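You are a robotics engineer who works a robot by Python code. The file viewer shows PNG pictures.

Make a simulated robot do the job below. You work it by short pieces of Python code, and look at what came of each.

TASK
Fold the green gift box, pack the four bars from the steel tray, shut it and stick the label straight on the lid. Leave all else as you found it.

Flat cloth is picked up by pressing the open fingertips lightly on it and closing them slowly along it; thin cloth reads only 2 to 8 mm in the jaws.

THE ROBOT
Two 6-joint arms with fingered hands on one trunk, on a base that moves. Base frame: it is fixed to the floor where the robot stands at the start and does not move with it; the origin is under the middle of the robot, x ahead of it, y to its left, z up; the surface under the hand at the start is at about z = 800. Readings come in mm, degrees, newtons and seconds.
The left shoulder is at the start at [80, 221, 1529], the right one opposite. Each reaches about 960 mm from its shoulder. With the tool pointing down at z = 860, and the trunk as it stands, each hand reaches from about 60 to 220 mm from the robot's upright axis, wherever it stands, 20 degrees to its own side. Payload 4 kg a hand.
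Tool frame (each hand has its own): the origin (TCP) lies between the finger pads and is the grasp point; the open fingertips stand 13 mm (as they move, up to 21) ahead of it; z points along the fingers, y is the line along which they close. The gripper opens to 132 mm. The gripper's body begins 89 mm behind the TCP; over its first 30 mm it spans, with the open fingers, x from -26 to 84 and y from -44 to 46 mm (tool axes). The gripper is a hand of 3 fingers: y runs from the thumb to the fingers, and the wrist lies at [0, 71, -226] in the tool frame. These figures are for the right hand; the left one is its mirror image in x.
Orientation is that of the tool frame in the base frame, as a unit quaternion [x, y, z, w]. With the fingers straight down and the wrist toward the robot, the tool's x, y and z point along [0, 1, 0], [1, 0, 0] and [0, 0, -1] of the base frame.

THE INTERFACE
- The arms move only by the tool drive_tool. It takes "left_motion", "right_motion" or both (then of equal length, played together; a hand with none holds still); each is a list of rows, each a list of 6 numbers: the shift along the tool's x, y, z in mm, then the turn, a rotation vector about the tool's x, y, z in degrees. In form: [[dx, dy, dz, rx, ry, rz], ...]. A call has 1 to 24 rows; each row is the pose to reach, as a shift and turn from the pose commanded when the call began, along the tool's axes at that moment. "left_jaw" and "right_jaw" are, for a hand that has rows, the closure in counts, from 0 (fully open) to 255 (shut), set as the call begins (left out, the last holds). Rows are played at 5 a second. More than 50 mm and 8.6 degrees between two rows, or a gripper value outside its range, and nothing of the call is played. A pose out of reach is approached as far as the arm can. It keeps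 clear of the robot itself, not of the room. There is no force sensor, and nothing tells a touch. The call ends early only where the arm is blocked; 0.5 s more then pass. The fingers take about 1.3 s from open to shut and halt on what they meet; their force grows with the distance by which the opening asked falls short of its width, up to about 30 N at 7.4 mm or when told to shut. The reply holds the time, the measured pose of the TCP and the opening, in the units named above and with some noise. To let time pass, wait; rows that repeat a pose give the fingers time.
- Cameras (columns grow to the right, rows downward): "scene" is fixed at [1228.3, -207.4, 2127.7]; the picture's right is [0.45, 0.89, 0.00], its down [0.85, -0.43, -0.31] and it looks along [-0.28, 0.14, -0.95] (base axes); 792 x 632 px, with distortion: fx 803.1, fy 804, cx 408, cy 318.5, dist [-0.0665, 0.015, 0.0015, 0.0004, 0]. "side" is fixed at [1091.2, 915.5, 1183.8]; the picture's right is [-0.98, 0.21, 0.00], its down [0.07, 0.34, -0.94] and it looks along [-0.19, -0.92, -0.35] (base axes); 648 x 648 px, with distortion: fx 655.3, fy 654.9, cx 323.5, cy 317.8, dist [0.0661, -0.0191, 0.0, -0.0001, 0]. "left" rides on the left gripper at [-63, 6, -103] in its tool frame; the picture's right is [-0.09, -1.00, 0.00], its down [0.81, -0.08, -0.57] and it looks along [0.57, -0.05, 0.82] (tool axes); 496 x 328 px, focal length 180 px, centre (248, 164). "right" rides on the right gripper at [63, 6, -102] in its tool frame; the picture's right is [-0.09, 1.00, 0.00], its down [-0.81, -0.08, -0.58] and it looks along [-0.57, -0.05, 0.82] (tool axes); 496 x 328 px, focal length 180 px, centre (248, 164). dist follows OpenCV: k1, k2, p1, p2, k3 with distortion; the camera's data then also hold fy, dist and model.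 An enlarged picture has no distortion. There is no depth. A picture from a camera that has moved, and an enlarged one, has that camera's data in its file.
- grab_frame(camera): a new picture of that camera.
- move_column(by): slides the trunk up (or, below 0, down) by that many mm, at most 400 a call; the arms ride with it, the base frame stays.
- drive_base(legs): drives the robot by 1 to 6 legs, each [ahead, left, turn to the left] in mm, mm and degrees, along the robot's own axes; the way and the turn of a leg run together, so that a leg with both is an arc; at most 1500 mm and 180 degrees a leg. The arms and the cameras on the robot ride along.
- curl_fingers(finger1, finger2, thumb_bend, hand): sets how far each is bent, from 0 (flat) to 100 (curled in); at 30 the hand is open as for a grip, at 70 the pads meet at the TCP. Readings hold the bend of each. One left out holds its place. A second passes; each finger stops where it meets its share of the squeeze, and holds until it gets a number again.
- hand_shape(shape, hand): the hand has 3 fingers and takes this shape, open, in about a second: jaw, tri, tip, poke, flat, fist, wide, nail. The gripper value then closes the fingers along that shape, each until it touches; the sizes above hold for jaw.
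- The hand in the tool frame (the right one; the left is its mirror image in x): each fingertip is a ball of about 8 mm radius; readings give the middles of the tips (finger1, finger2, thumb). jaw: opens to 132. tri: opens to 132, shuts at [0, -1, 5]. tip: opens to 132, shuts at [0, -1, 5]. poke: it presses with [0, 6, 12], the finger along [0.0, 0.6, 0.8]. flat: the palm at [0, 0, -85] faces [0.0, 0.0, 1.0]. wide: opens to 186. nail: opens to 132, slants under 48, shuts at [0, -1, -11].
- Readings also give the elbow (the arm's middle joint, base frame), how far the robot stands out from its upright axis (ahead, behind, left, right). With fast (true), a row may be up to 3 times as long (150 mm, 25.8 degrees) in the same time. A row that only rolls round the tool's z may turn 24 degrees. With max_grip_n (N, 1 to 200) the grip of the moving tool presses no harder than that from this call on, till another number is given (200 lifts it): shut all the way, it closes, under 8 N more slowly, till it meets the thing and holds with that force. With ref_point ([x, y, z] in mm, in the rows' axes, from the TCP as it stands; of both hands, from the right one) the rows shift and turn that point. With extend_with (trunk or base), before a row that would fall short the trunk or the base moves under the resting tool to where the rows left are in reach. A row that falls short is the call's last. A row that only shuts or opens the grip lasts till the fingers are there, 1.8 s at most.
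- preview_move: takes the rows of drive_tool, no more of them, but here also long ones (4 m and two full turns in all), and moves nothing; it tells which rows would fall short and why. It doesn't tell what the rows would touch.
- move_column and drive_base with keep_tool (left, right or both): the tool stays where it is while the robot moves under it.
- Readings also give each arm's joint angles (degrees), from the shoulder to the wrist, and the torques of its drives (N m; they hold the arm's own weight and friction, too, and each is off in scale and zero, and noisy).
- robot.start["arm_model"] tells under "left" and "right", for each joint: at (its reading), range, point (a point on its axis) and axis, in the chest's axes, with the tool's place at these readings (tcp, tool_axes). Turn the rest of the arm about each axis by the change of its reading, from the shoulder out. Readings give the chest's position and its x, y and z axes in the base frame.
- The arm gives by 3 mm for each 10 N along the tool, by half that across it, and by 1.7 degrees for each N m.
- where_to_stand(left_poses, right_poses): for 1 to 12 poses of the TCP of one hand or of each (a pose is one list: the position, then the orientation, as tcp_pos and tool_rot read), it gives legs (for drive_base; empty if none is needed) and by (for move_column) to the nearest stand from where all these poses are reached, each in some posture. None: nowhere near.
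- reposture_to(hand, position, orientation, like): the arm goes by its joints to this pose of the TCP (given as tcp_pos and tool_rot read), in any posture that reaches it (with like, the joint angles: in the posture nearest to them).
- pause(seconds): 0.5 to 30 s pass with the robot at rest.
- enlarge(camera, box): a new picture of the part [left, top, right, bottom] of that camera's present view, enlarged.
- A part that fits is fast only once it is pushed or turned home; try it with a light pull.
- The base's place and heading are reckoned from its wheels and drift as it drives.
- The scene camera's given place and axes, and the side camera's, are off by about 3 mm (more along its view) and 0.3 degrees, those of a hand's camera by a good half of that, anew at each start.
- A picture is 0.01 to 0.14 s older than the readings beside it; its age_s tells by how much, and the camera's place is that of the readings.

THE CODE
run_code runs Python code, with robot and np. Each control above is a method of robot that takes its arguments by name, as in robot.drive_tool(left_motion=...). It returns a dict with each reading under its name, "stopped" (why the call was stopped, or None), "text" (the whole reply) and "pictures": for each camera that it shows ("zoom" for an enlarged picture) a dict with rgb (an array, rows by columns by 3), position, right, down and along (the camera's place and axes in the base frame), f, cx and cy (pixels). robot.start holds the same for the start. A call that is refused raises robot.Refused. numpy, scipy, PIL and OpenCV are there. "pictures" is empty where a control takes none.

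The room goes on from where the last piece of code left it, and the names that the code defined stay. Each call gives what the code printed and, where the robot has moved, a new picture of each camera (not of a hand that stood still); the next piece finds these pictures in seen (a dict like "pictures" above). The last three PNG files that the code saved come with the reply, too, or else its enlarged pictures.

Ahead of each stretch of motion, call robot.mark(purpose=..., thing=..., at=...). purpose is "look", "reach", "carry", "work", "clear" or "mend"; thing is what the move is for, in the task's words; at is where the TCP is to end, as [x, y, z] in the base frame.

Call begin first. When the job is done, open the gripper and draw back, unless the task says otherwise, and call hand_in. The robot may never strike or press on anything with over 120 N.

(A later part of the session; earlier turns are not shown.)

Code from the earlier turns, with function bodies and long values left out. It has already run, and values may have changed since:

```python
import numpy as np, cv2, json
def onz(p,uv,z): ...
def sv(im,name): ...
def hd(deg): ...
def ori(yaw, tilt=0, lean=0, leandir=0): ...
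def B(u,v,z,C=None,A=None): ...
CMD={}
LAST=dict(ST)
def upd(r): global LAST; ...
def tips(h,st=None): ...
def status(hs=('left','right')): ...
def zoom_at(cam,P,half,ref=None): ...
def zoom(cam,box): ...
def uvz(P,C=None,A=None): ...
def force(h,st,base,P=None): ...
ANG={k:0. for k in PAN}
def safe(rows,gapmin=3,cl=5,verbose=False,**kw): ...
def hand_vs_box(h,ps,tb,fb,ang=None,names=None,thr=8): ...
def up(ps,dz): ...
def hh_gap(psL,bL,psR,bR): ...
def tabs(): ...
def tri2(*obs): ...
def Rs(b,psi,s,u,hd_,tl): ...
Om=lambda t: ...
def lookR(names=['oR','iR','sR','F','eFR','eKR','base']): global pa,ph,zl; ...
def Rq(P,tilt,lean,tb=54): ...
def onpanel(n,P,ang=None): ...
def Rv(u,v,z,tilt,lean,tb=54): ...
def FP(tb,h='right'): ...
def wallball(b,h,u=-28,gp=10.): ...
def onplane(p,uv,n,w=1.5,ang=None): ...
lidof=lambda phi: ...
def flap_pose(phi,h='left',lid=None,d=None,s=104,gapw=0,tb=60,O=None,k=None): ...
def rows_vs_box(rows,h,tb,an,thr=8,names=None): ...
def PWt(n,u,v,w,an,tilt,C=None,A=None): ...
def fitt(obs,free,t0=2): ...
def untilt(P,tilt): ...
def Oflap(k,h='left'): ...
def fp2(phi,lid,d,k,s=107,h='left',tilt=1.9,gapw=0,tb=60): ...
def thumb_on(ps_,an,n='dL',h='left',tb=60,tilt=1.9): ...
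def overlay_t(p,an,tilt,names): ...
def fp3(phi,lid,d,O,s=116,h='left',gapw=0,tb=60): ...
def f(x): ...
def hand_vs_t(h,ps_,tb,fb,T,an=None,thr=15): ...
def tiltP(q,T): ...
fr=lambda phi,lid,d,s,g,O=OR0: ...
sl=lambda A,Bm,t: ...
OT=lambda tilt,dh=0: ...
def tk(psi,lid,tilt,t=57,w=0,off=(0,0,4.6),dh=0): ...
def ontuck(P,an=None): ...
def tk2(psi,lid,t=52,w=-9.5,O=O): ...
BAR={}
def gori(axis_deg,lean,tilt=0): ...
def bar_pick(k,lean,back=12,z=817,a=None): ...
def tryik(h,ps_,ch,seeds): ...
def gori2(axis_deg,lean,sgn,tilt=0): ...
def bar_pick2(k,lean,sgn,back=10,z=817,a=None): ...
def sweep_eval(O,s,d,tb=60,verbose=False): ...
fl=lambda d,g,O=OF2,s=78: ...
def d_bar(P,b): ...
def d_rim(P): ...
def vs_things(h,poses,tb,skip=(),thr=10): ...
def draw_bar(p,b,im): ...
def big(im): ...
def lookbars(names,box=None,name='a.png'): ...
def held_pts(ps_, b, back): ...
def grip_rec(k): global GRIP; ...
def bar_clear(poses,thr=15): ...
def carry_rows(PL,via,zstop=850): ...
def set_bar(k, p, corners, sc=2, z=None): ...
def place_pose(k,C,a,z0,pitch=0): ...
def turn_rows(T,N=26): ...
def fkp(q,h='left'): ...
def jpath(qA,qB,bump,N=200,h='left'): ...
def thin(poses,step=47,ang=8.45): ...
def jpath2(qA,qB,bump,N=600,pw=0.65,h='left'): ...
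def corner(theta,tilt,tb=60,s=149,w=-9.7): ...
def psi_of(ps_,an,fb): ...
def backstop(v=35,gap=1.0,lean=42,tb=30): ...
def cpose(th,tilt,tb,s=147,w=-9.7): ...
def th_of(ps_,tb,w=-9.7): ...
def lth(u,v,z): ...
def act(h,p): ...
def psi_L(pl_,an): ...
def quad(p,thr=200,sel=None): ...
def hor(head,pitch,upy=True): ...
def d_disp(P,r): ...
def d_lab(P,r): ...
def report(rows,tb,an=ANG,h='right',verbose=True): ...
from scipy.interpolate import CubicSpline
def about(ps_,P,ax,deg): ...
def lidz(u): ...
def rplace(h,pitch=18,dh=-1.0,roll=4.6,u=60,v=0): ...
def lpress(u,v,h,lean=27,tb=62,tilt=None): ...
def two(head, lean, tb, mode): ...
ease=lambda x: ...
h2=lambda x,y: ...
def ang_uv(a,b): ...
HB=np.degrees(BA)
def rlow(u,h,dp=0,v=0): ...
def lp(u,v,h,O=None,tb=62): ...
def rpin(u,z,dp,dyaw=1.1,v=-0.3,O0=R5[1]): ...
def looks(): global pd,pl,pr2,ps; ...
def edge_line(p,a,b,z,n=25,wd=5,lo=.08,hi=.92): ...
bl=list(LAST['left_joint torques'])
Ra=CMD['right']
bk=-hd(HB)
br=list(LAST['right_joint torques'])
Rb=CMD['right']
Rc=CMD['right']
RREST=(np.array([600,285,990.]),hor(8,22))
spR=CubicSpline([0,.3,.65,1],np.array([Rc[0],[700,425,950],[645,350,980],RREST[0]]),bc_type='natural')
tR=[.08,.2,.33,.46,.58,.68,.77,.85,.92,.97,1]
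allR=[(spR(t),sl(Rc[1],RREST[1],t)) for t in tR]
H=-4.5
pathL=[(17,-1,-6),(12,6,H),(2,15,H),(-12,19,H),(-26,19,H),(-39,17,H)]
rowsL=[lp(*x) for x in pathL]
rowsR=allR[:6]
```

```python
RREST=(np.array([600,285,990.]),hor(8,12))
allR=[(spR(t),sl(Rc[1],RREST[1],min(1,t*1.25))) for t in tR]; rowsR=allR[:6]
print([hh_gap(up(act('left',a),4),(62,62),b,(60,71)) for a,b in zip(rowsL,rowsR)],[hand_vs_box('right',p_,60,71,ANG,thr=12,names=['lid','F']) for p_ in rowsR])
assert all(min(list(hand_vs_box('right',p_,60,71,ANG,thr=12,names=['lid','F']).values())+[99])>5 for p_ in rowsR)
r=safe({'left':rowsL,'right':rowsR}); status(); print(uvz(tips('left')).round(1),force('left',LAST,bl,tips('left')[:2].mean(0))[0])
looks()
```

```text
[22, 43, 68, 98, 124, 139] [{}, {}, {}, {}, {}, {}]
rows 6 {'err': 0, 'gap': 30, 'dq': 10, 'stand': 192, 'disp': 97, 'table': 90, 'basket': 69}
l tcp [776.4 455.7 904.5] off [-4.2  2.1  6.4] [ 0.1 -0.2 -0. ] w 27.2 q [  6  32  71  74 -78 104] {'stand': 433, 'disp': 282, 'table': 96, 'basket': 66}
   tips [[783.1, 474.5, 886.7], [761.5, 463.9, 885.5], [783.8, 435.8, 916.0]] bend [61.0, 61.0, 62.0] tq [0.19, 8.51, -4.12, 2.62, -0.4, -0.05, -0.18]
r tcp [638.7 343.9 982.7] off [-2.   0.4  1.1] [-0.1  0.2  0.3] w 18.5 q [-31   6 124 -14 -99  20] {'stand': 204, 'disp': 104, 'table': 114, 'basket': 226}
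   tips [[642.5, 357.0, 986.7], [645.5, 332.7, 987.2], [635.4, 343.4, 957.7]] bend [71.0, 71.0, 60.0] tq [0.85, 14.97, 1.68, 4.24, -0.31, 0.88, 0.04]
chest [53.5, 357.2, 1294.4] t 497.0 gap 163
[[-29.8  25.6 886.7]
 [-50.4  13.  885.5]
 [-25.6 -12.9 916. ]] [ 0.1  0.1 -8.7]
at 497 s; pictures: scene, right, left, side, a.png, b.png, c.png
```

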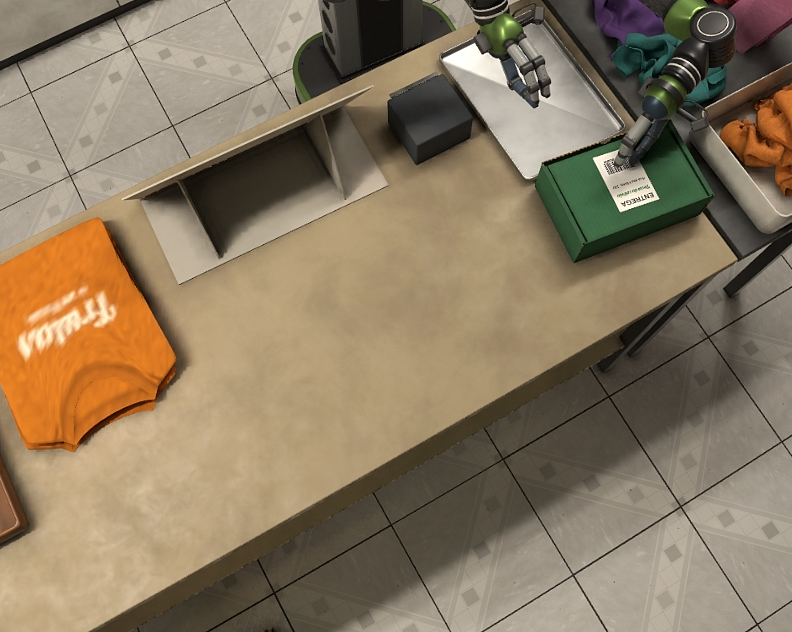

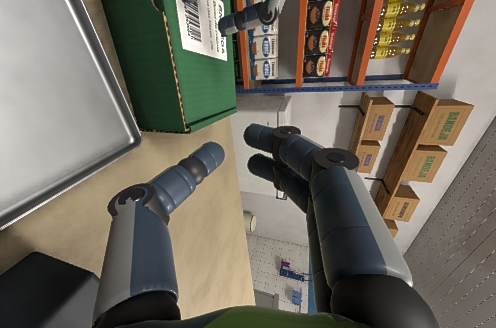

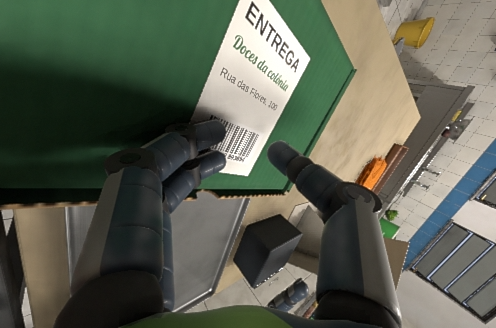

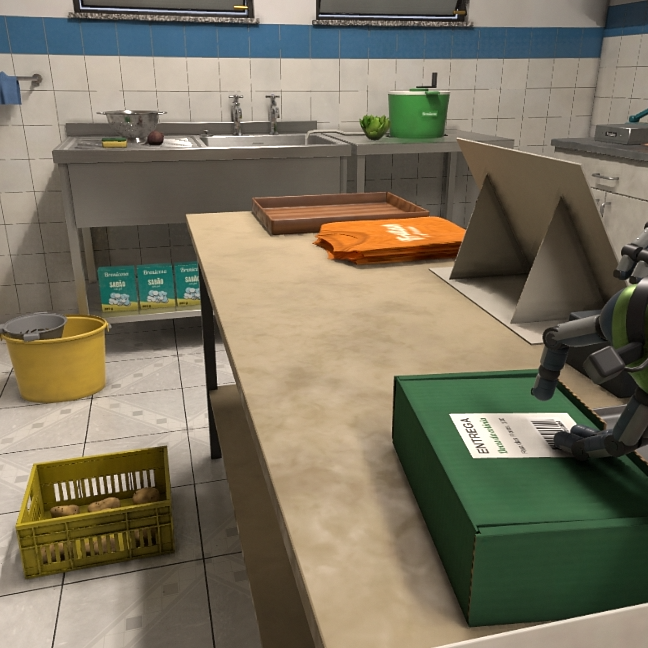

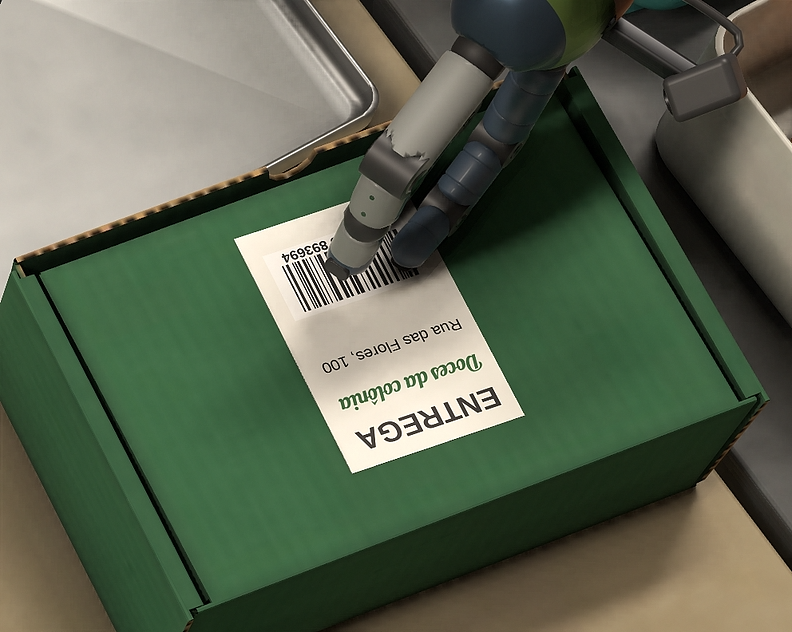

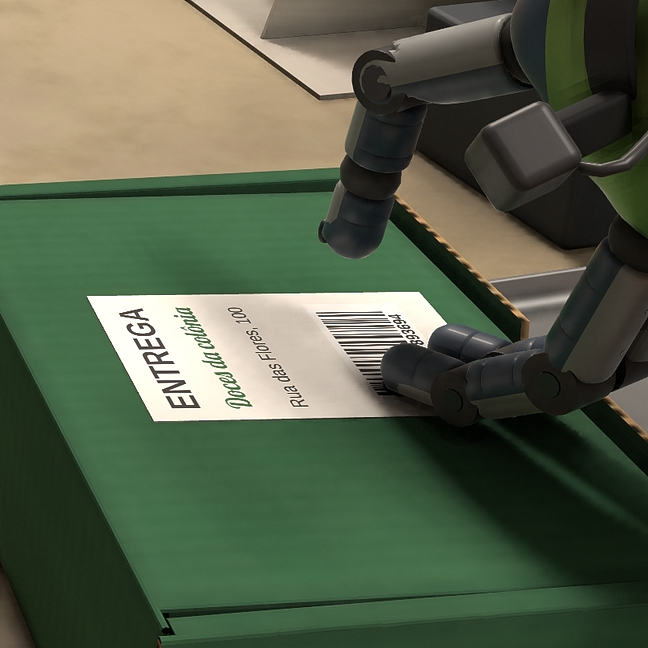

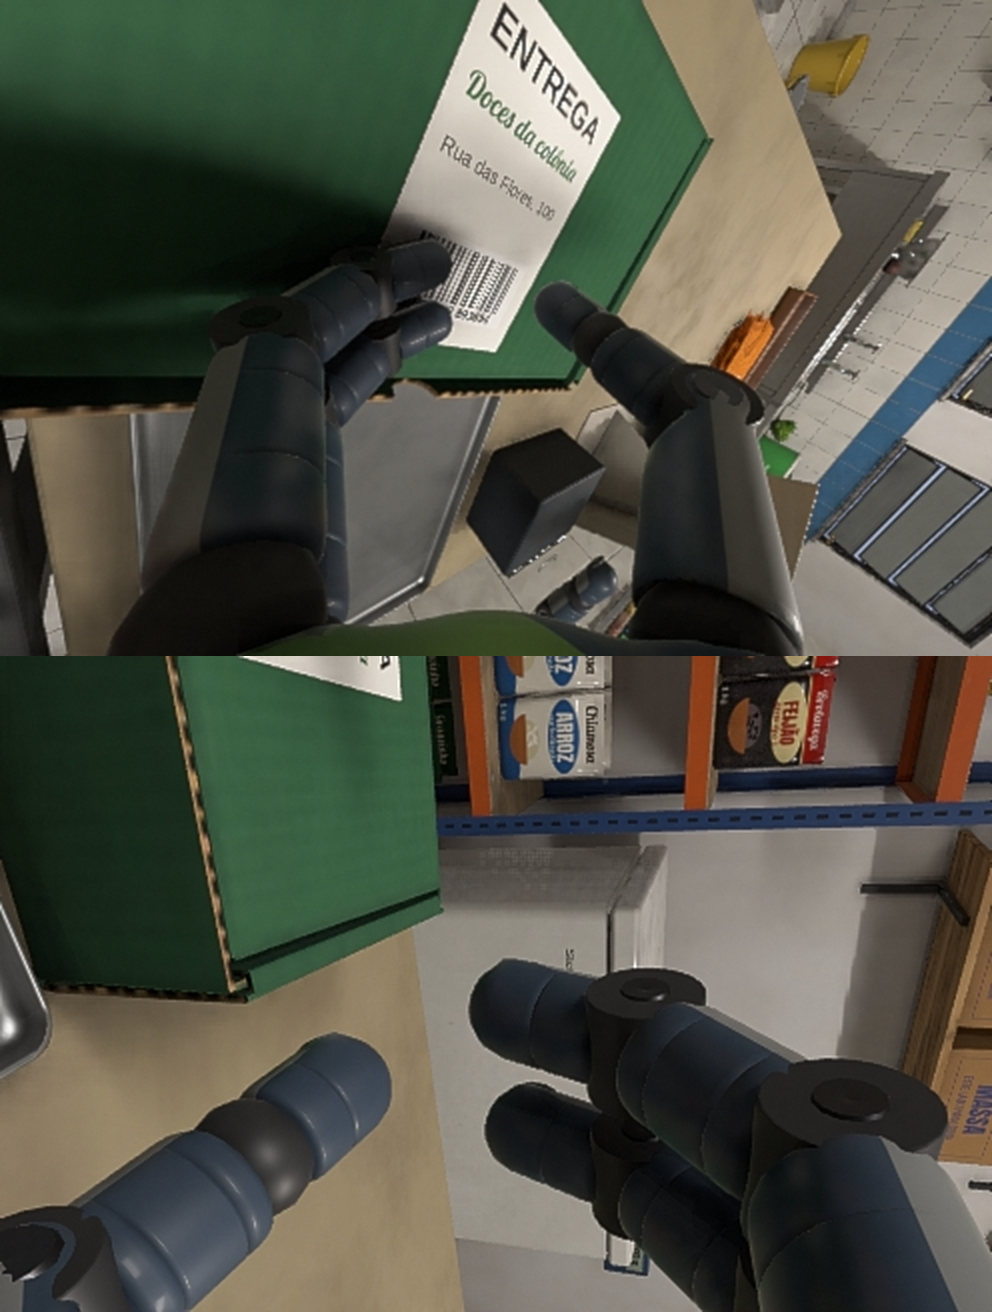

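```python
pathL=[(-42,4,H),(-42,-10,H),(-38,-21,H),(-24,-23,H),(-8,-23,H),(8,-23,H),(23,-23,H),(32,-17,H),(33,-3,H),(33,11,H),(32,20,H),(31,23,2),(28,28,14),(20,40,32)]
rowsL=[lp(*x) for x in pathL]; rowsR=allR[6:]+[allR[-1]]*(len(rowsL)-len(allR[6:]))
print(min(hh_gap(a,(62,62),b,(30,30)) for a,b in zip(rowsL,rowsR)),[vs_things('right',rowsR,30,skip=list(BAR),thr=30)],rows_vs_box({'right':rowsR},'right',30,ANG,thr=20))
robot.mark(purpose='work',thing='label',at=rowsL[-1][0].round().tolist())
r=safe({'left':rowsL,'right':rowsR},right_jaw=0); status(); print(uvz(tips('left')).round(1))
looks()
```

```text
152 [{}] {}
rows 14 {'err': 0, 'gap': 172, 'dq': 6, 'stand': 151, 'disp': 88, 'table': 92, 'basket': 64}
l tcp [836.  471.5 937.8] off [-5.5  0.5  1.5] [-0.1 -0.1  0.2] w 27.0 q [  6  45  55  75 -78 101] {'stand': 473, 'disp': 333, 'table': 132, 'basket': 113}
   tips [[842.3, 488.2, 921.3], [819.9, 480.4, 919.7], [843.5, 451.7, 949.4]] bend [62.0, 62.0, 62.0] tq [-0.6, 14.25, -4.24, 5.22, 1.17, 0.46, -0.27]
r tcp [599.3 285.6 991.5] off [-0.7  0.6  1.5] [-0.   0.1  0.4] w 130.6 q [-24  -6 136 -10 -93  12] {'stand': 151, 'disp': 87, 'table': 134, 'basket': 280}
   tips [[617.8, 300.8, 1062.2], [621.2, 276.5, 1061.5], [587.7, 283.5, 917.6]] bend [30.0, 30.0, 31.0] tq [-0.17, 8.43, 1.68, 4.15, -0.37, 0.98, 0.1]
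chest [54.8, 356.8, 1295.2] t 501.1 gap 210
[[ 27.8  44.7 921.3]
 [  6.2  34.8 919.7]
 [ 32.4   8.4 949.4]]
at 501 s; pictures: scene, right, left, side, a.png, b.png, c.png
```

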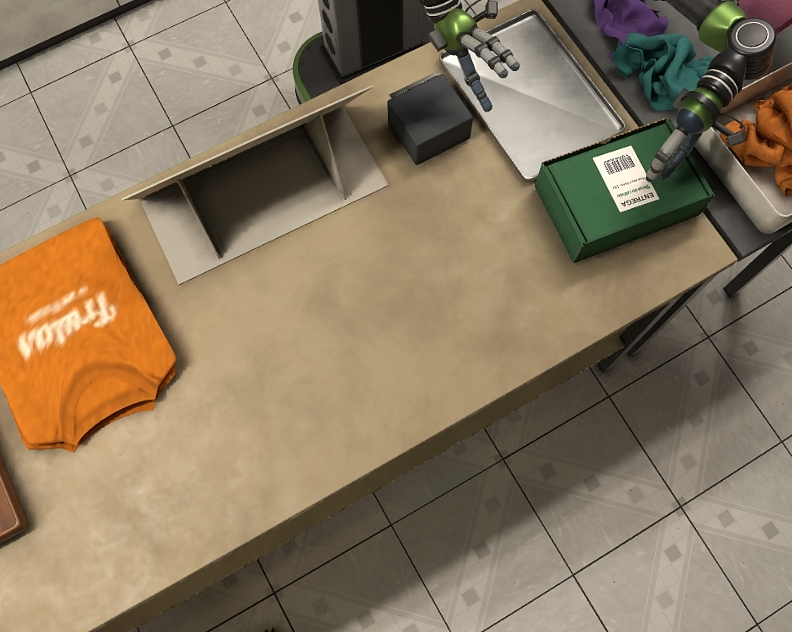

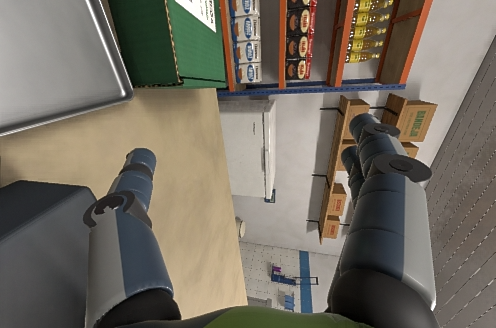

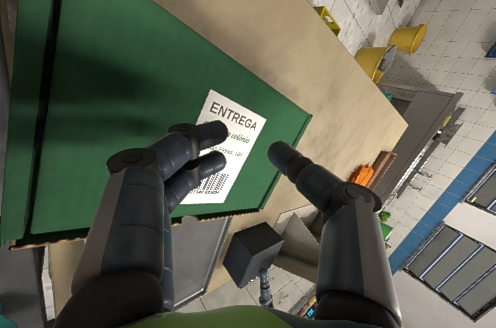

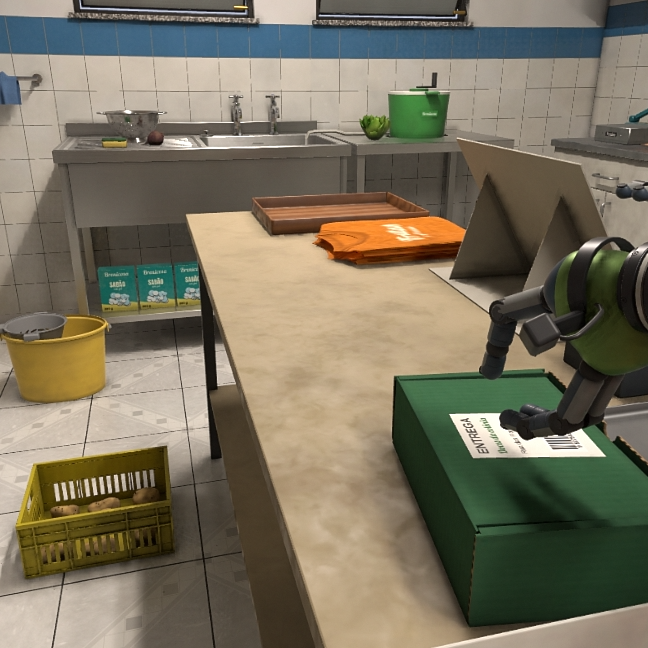

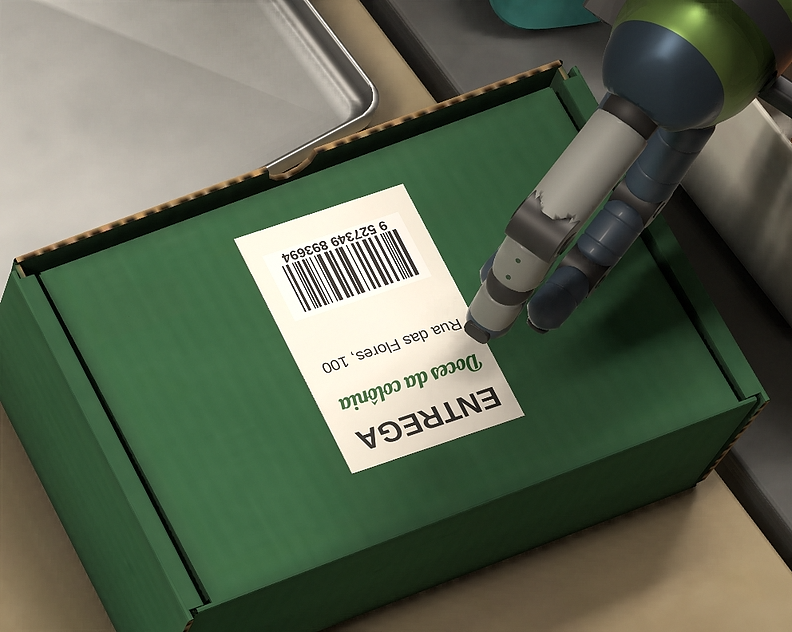

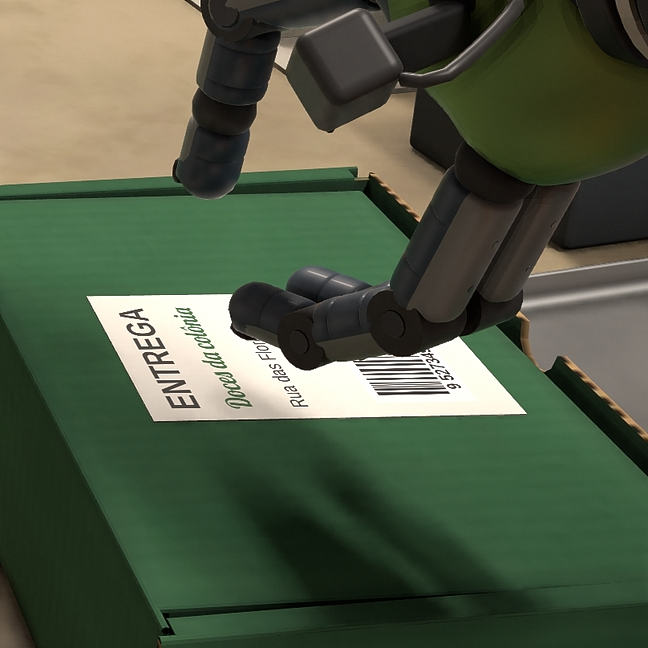

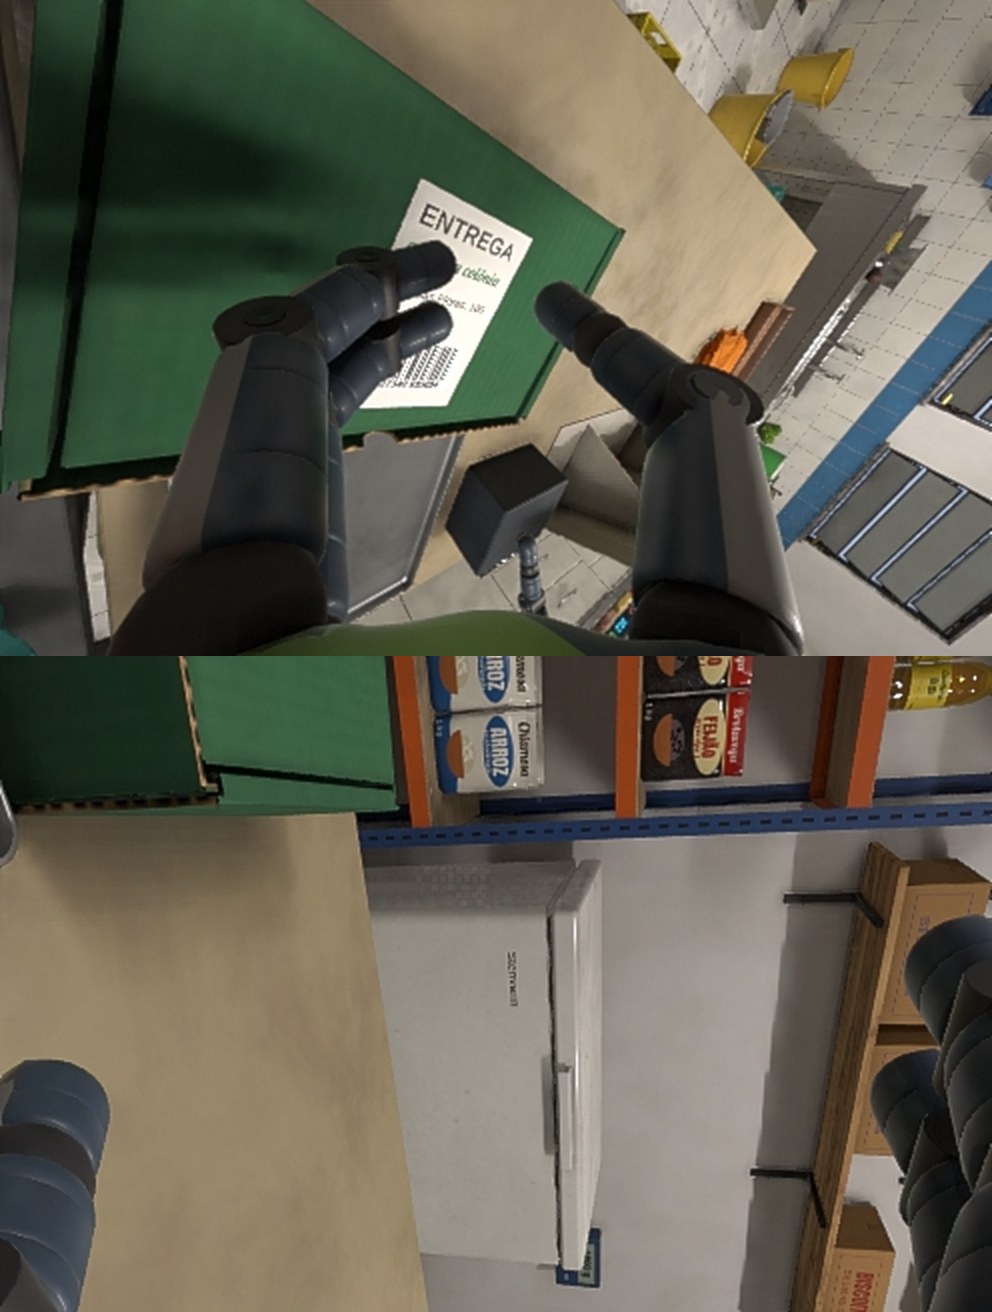

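```python
L0=CMD['left']; LREST=(np.array([640,535,1030.]),ori(100,-12,35,5))
spL=CubicSpline([0,.3,1],np.array([L0[0],[795,495,995],LREST[0]]),bc_type='natural')
rowsL=[(spL(t),sl(L0[1],LREST[1],t)) for t in (.1,.24,.39,.54,.68,.8,.91,1)]
print(rows_vs_box({'left':rowsL},'left',30,ANG,thr=25),[int(np.linalg.norm(b[0]-a[0])) for a,b in zip([L0]+rowsL,rowsL)])
robot.mark(purpose='clear',thing='gift box',at=LREST[0].round().tolist())
r=safe({'left':rowsL},left_jaw=0); status()
ps=zoom_at('scene',B(0,0,870),100); sv(np.asarray(ps['rgb']).astype(np.uint8),'a.png')
pd=zoom('side',[360,350,648,638]); sv(np.asarray(pd['rgb']).astype(np.uint8),'b.png')
p0=np.asarray(robot.start['pictures']['scene']['rgb']).astype(np.uint8); p1=np.asarray(robot.grab_frame(camera='scene')['pictures']['scene']['rgb']).astype(np.uint8)
sv(np.vstack([p0,p1]),'c.png')
```

```text
{'fing/lid': 22} [27, 36, 36, 34, 32, 28, 27, 22]
rows 8 {'err': 0, 'gap': 185, 'dq': 12, 'stand': 418, 'disp': 309, 'table': 79, 'basket': 33}
l tcp [ 634.6  537.4 1035. ] off [-5.4  2.4  5. ] [-0.2 -0.   0.4] w 130.9 q [  10   16  128   56 -100  106] {'stand': 421, 'disp': 315, 'table': 81, 'basket': 38}
   tips [[643.8, 611.4, 1021.1], [624.8, 606.9, 1007.5], [640.4, 463.5, 1048.8]] bend [30.0, 30.0, 30.0] tq [-0.33, 6.81, -3.6, 4.05, 0.76, 0.94, -0.35]
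r tcp [600.6 285.1 989.7] off [ 0.6  0.1 -0.3] [-0.   0.1  0.4] w 130.6 q [-24  -6 135 -10 -93  12] {'stand': 151, 'disp': 87, 'table': 134, 'basket': 280}
   tips [[619.1, 300.3, 1060.4], [622.5, 276.0, 1059.7], [589.0, 283.0, 915.8]] bend [30.0, 30.0, 31.0] tq [0.47, 9.76, 1.62, 4.05, -0.31, 1.06, 0.08]
chest [52.9, 356.1, 1295.3] t 503.2 gap 188
at 503 s; pictures: scene, left, side, a.png, b.png, c.png
```

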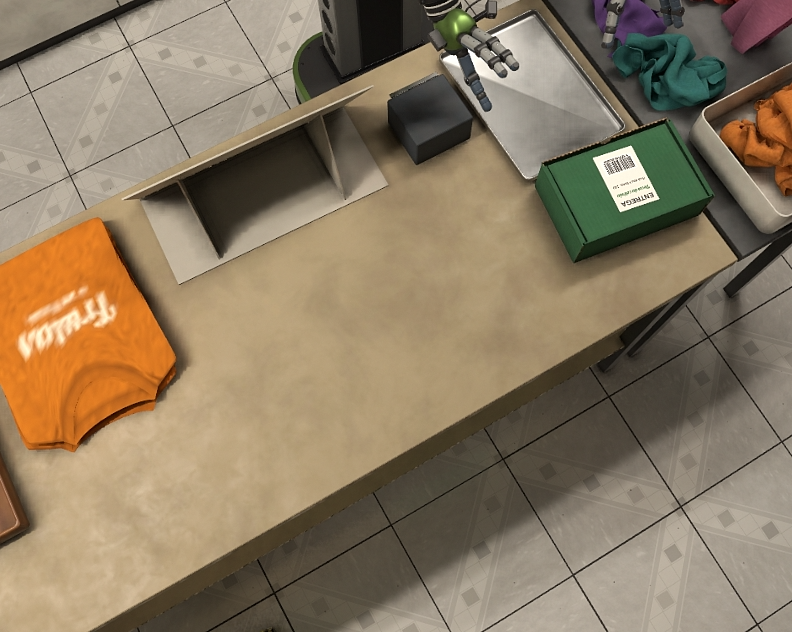

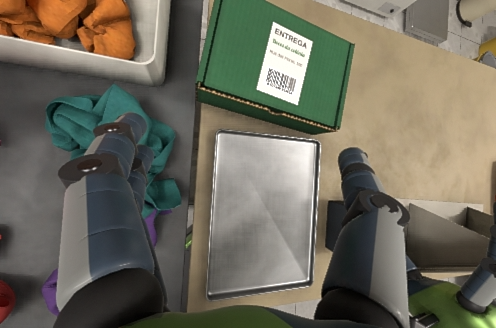

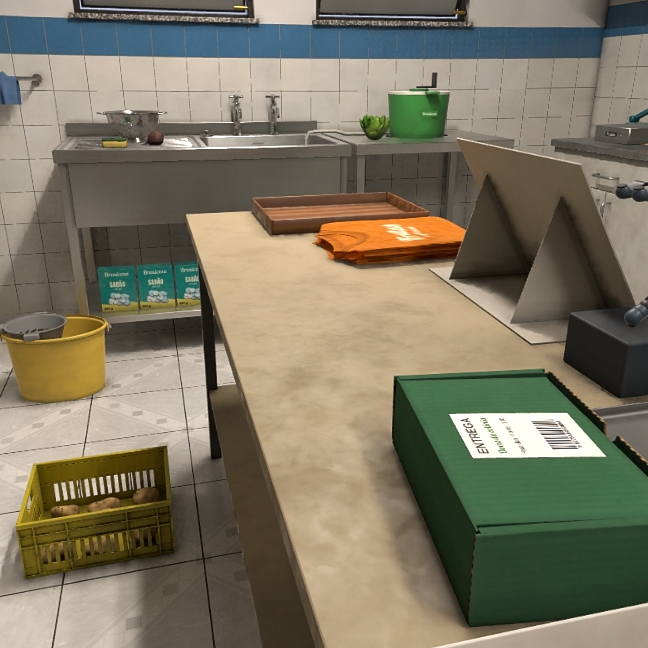

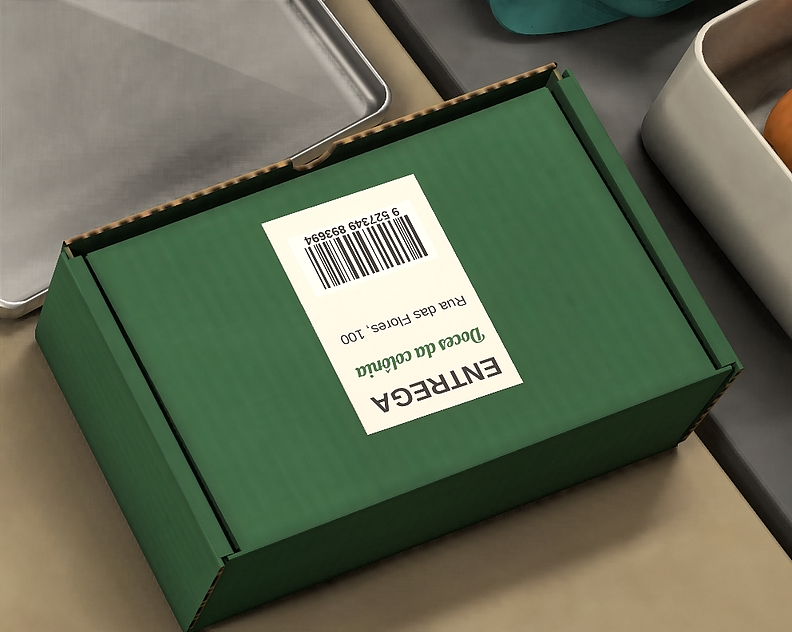

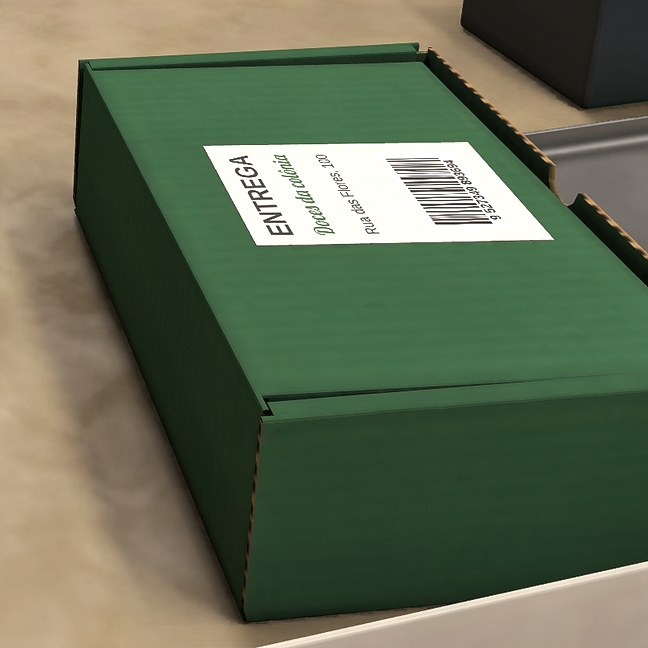

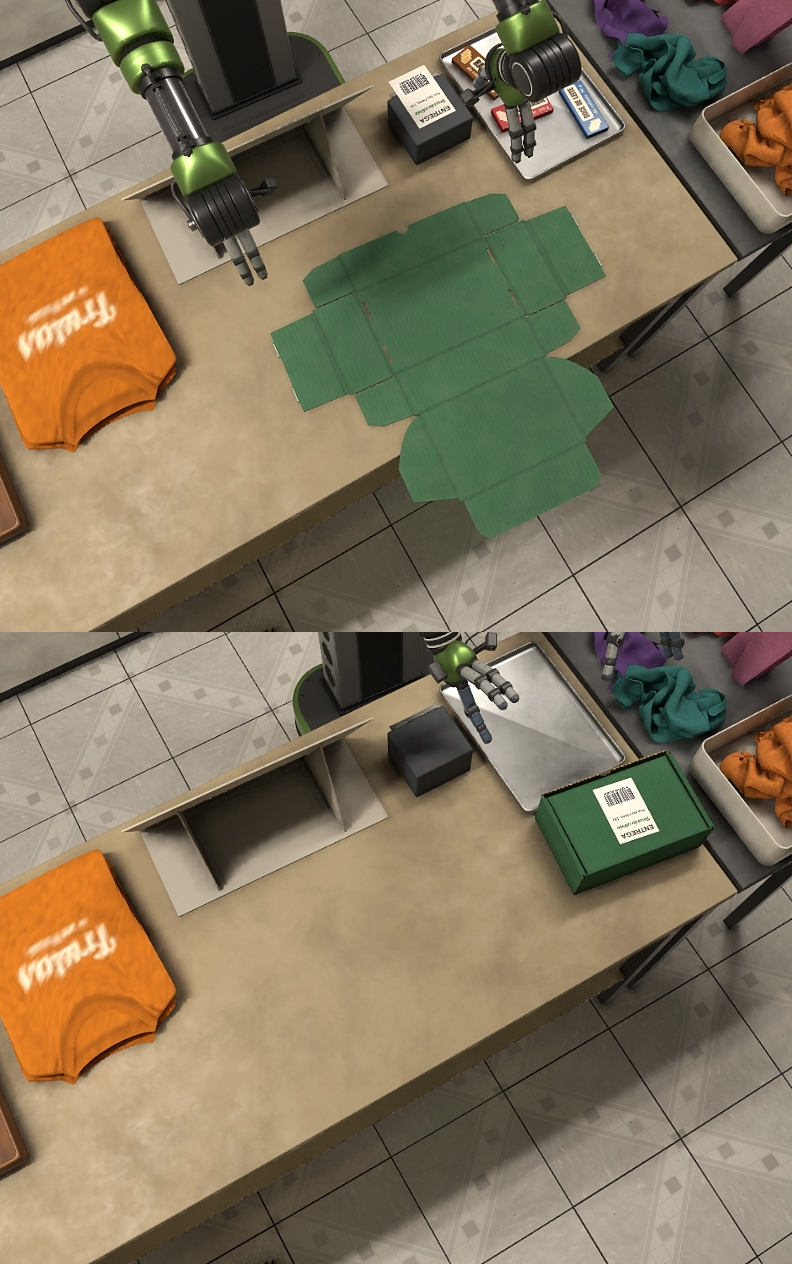

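```python
before=np.asarray(ps['rgb']).astype(float)
r=upd(robot.pause(seconds=4))
ps=zoom_at('scene',B(0,0,870),100); after=np.asarray(ps['rgb']).astype(float)
d=cv2.GaussianBlur(np.abs(after-before).mean(2),(5,5),0); print('largest change in the box area',d[60:620,40:740].max().round(1))
NLc,NRc,FRc,FLc=(414,174),(261.5,223),(367.5,435),(523,382.5)
print('far',edge_line(ps,FRc,FLc,881),'near',edge_line(ps,NRc,NLc,877.5))
for nm,a,b in (('right',NRc,FRc),('left',NLc,FLc)):
    A=uvz(onz(ps,np.array(a,float),877.5)); Bq=uvz(onz(ps,np.array(b,float),881)); print(nm,A.round(1),Bq.round(1),np.degrees(np.arctan2(Bq[1]-A[1],Bq[0]-A[0])).round(2))
a=uvz(onz(ps,np.array([547,88.]),876.5)); b=uvz(onz(ps,np.array([88,255.]),876.5)); print('lid front edge',a.round(1),b.round(1),ang_uv(a,b).round(2))
a=uvz(onz(ps,np.array([735,364.]),881.5)); b=uvz(onz(ps,np.array([226,557.]),881.5)); print('hinge',a.round(1),b.round(1),ang_uv(a,b).round(2))
pl=zoom('left',[185,0,365,140]); sv(big(pl['rgb']),'b.png'); sv(after.astype(np.uint8),'a.png')
```

```text
largest change in the box area 11.3
far (array([50.9, -3.7]), np.float64(-1.75), 25) near (array([-63.2,   0.3]), np.float64(-1.78), 25)
right [-64.4 -37.6 877.5] [ 50.  -41.6 881. ] -2.02
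left [-61.6  38.3 877.5] [ 52.4  34.3 881. ] -2.01
lid front edge [-79.8 116.3 876.5] [ -79.1 -117.4  876.5] 0.19
hinge [ 79.2 126.2 881.5] [  80.2 -125.4  881.5] 0.23
at 507 s; pictures: scene, side, b.png, a.png
```

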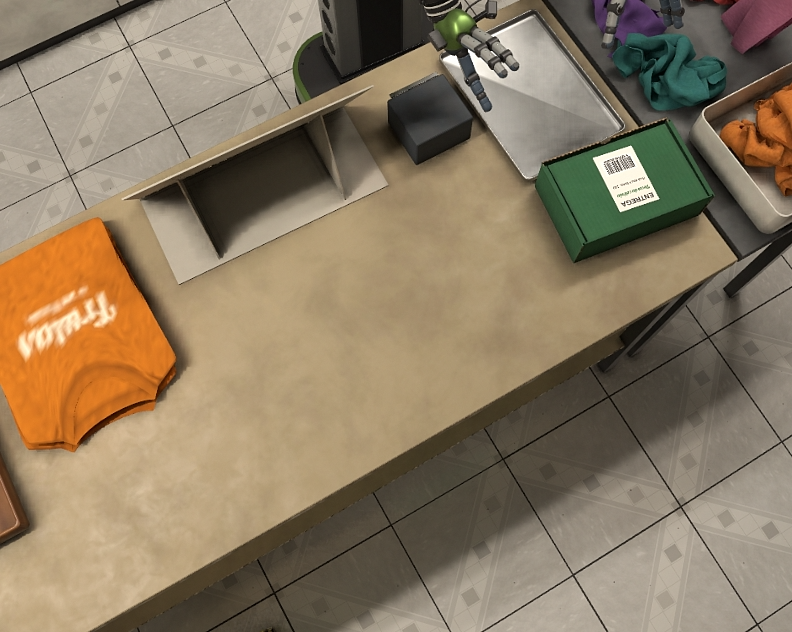

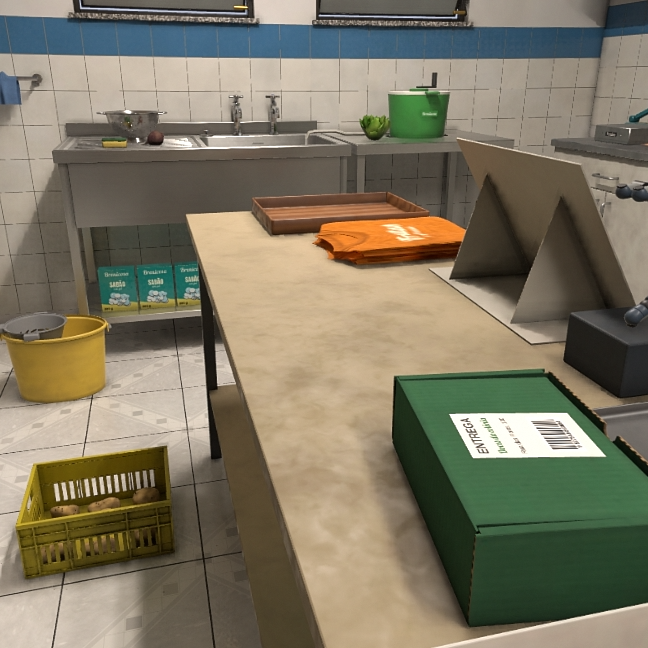

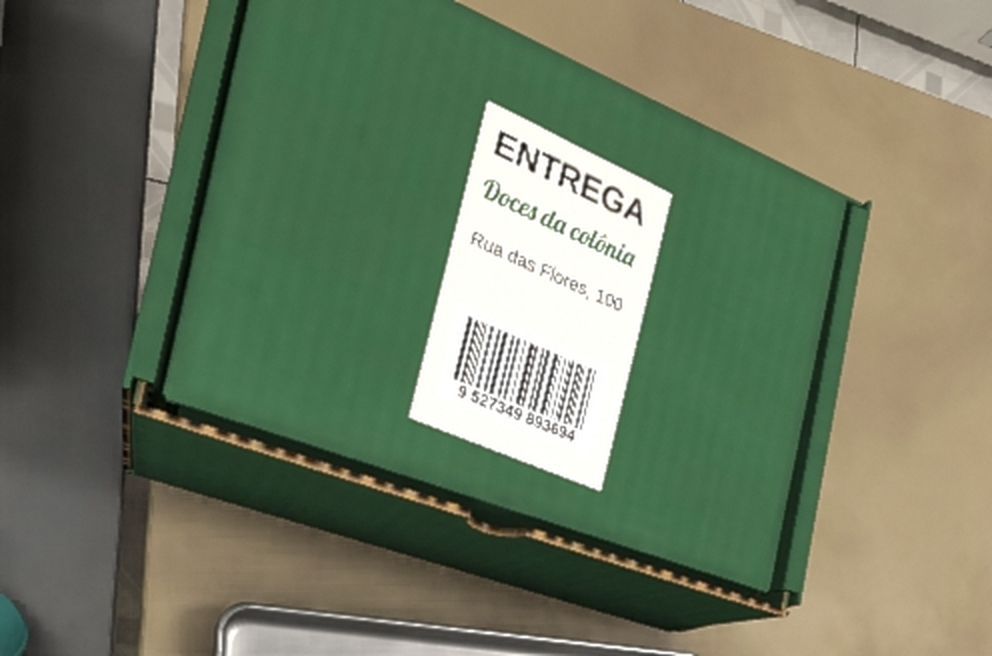

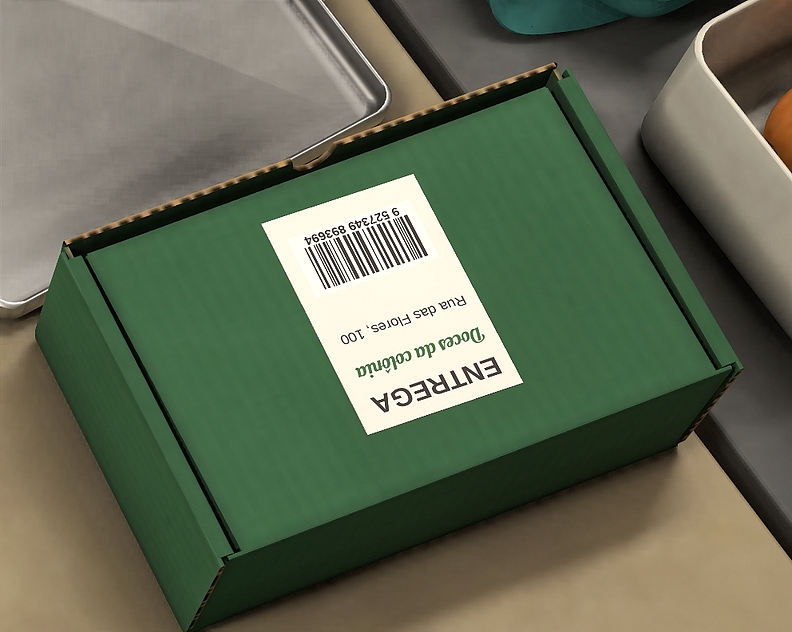

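Request:
hand_in()

```text
Handed in.
```

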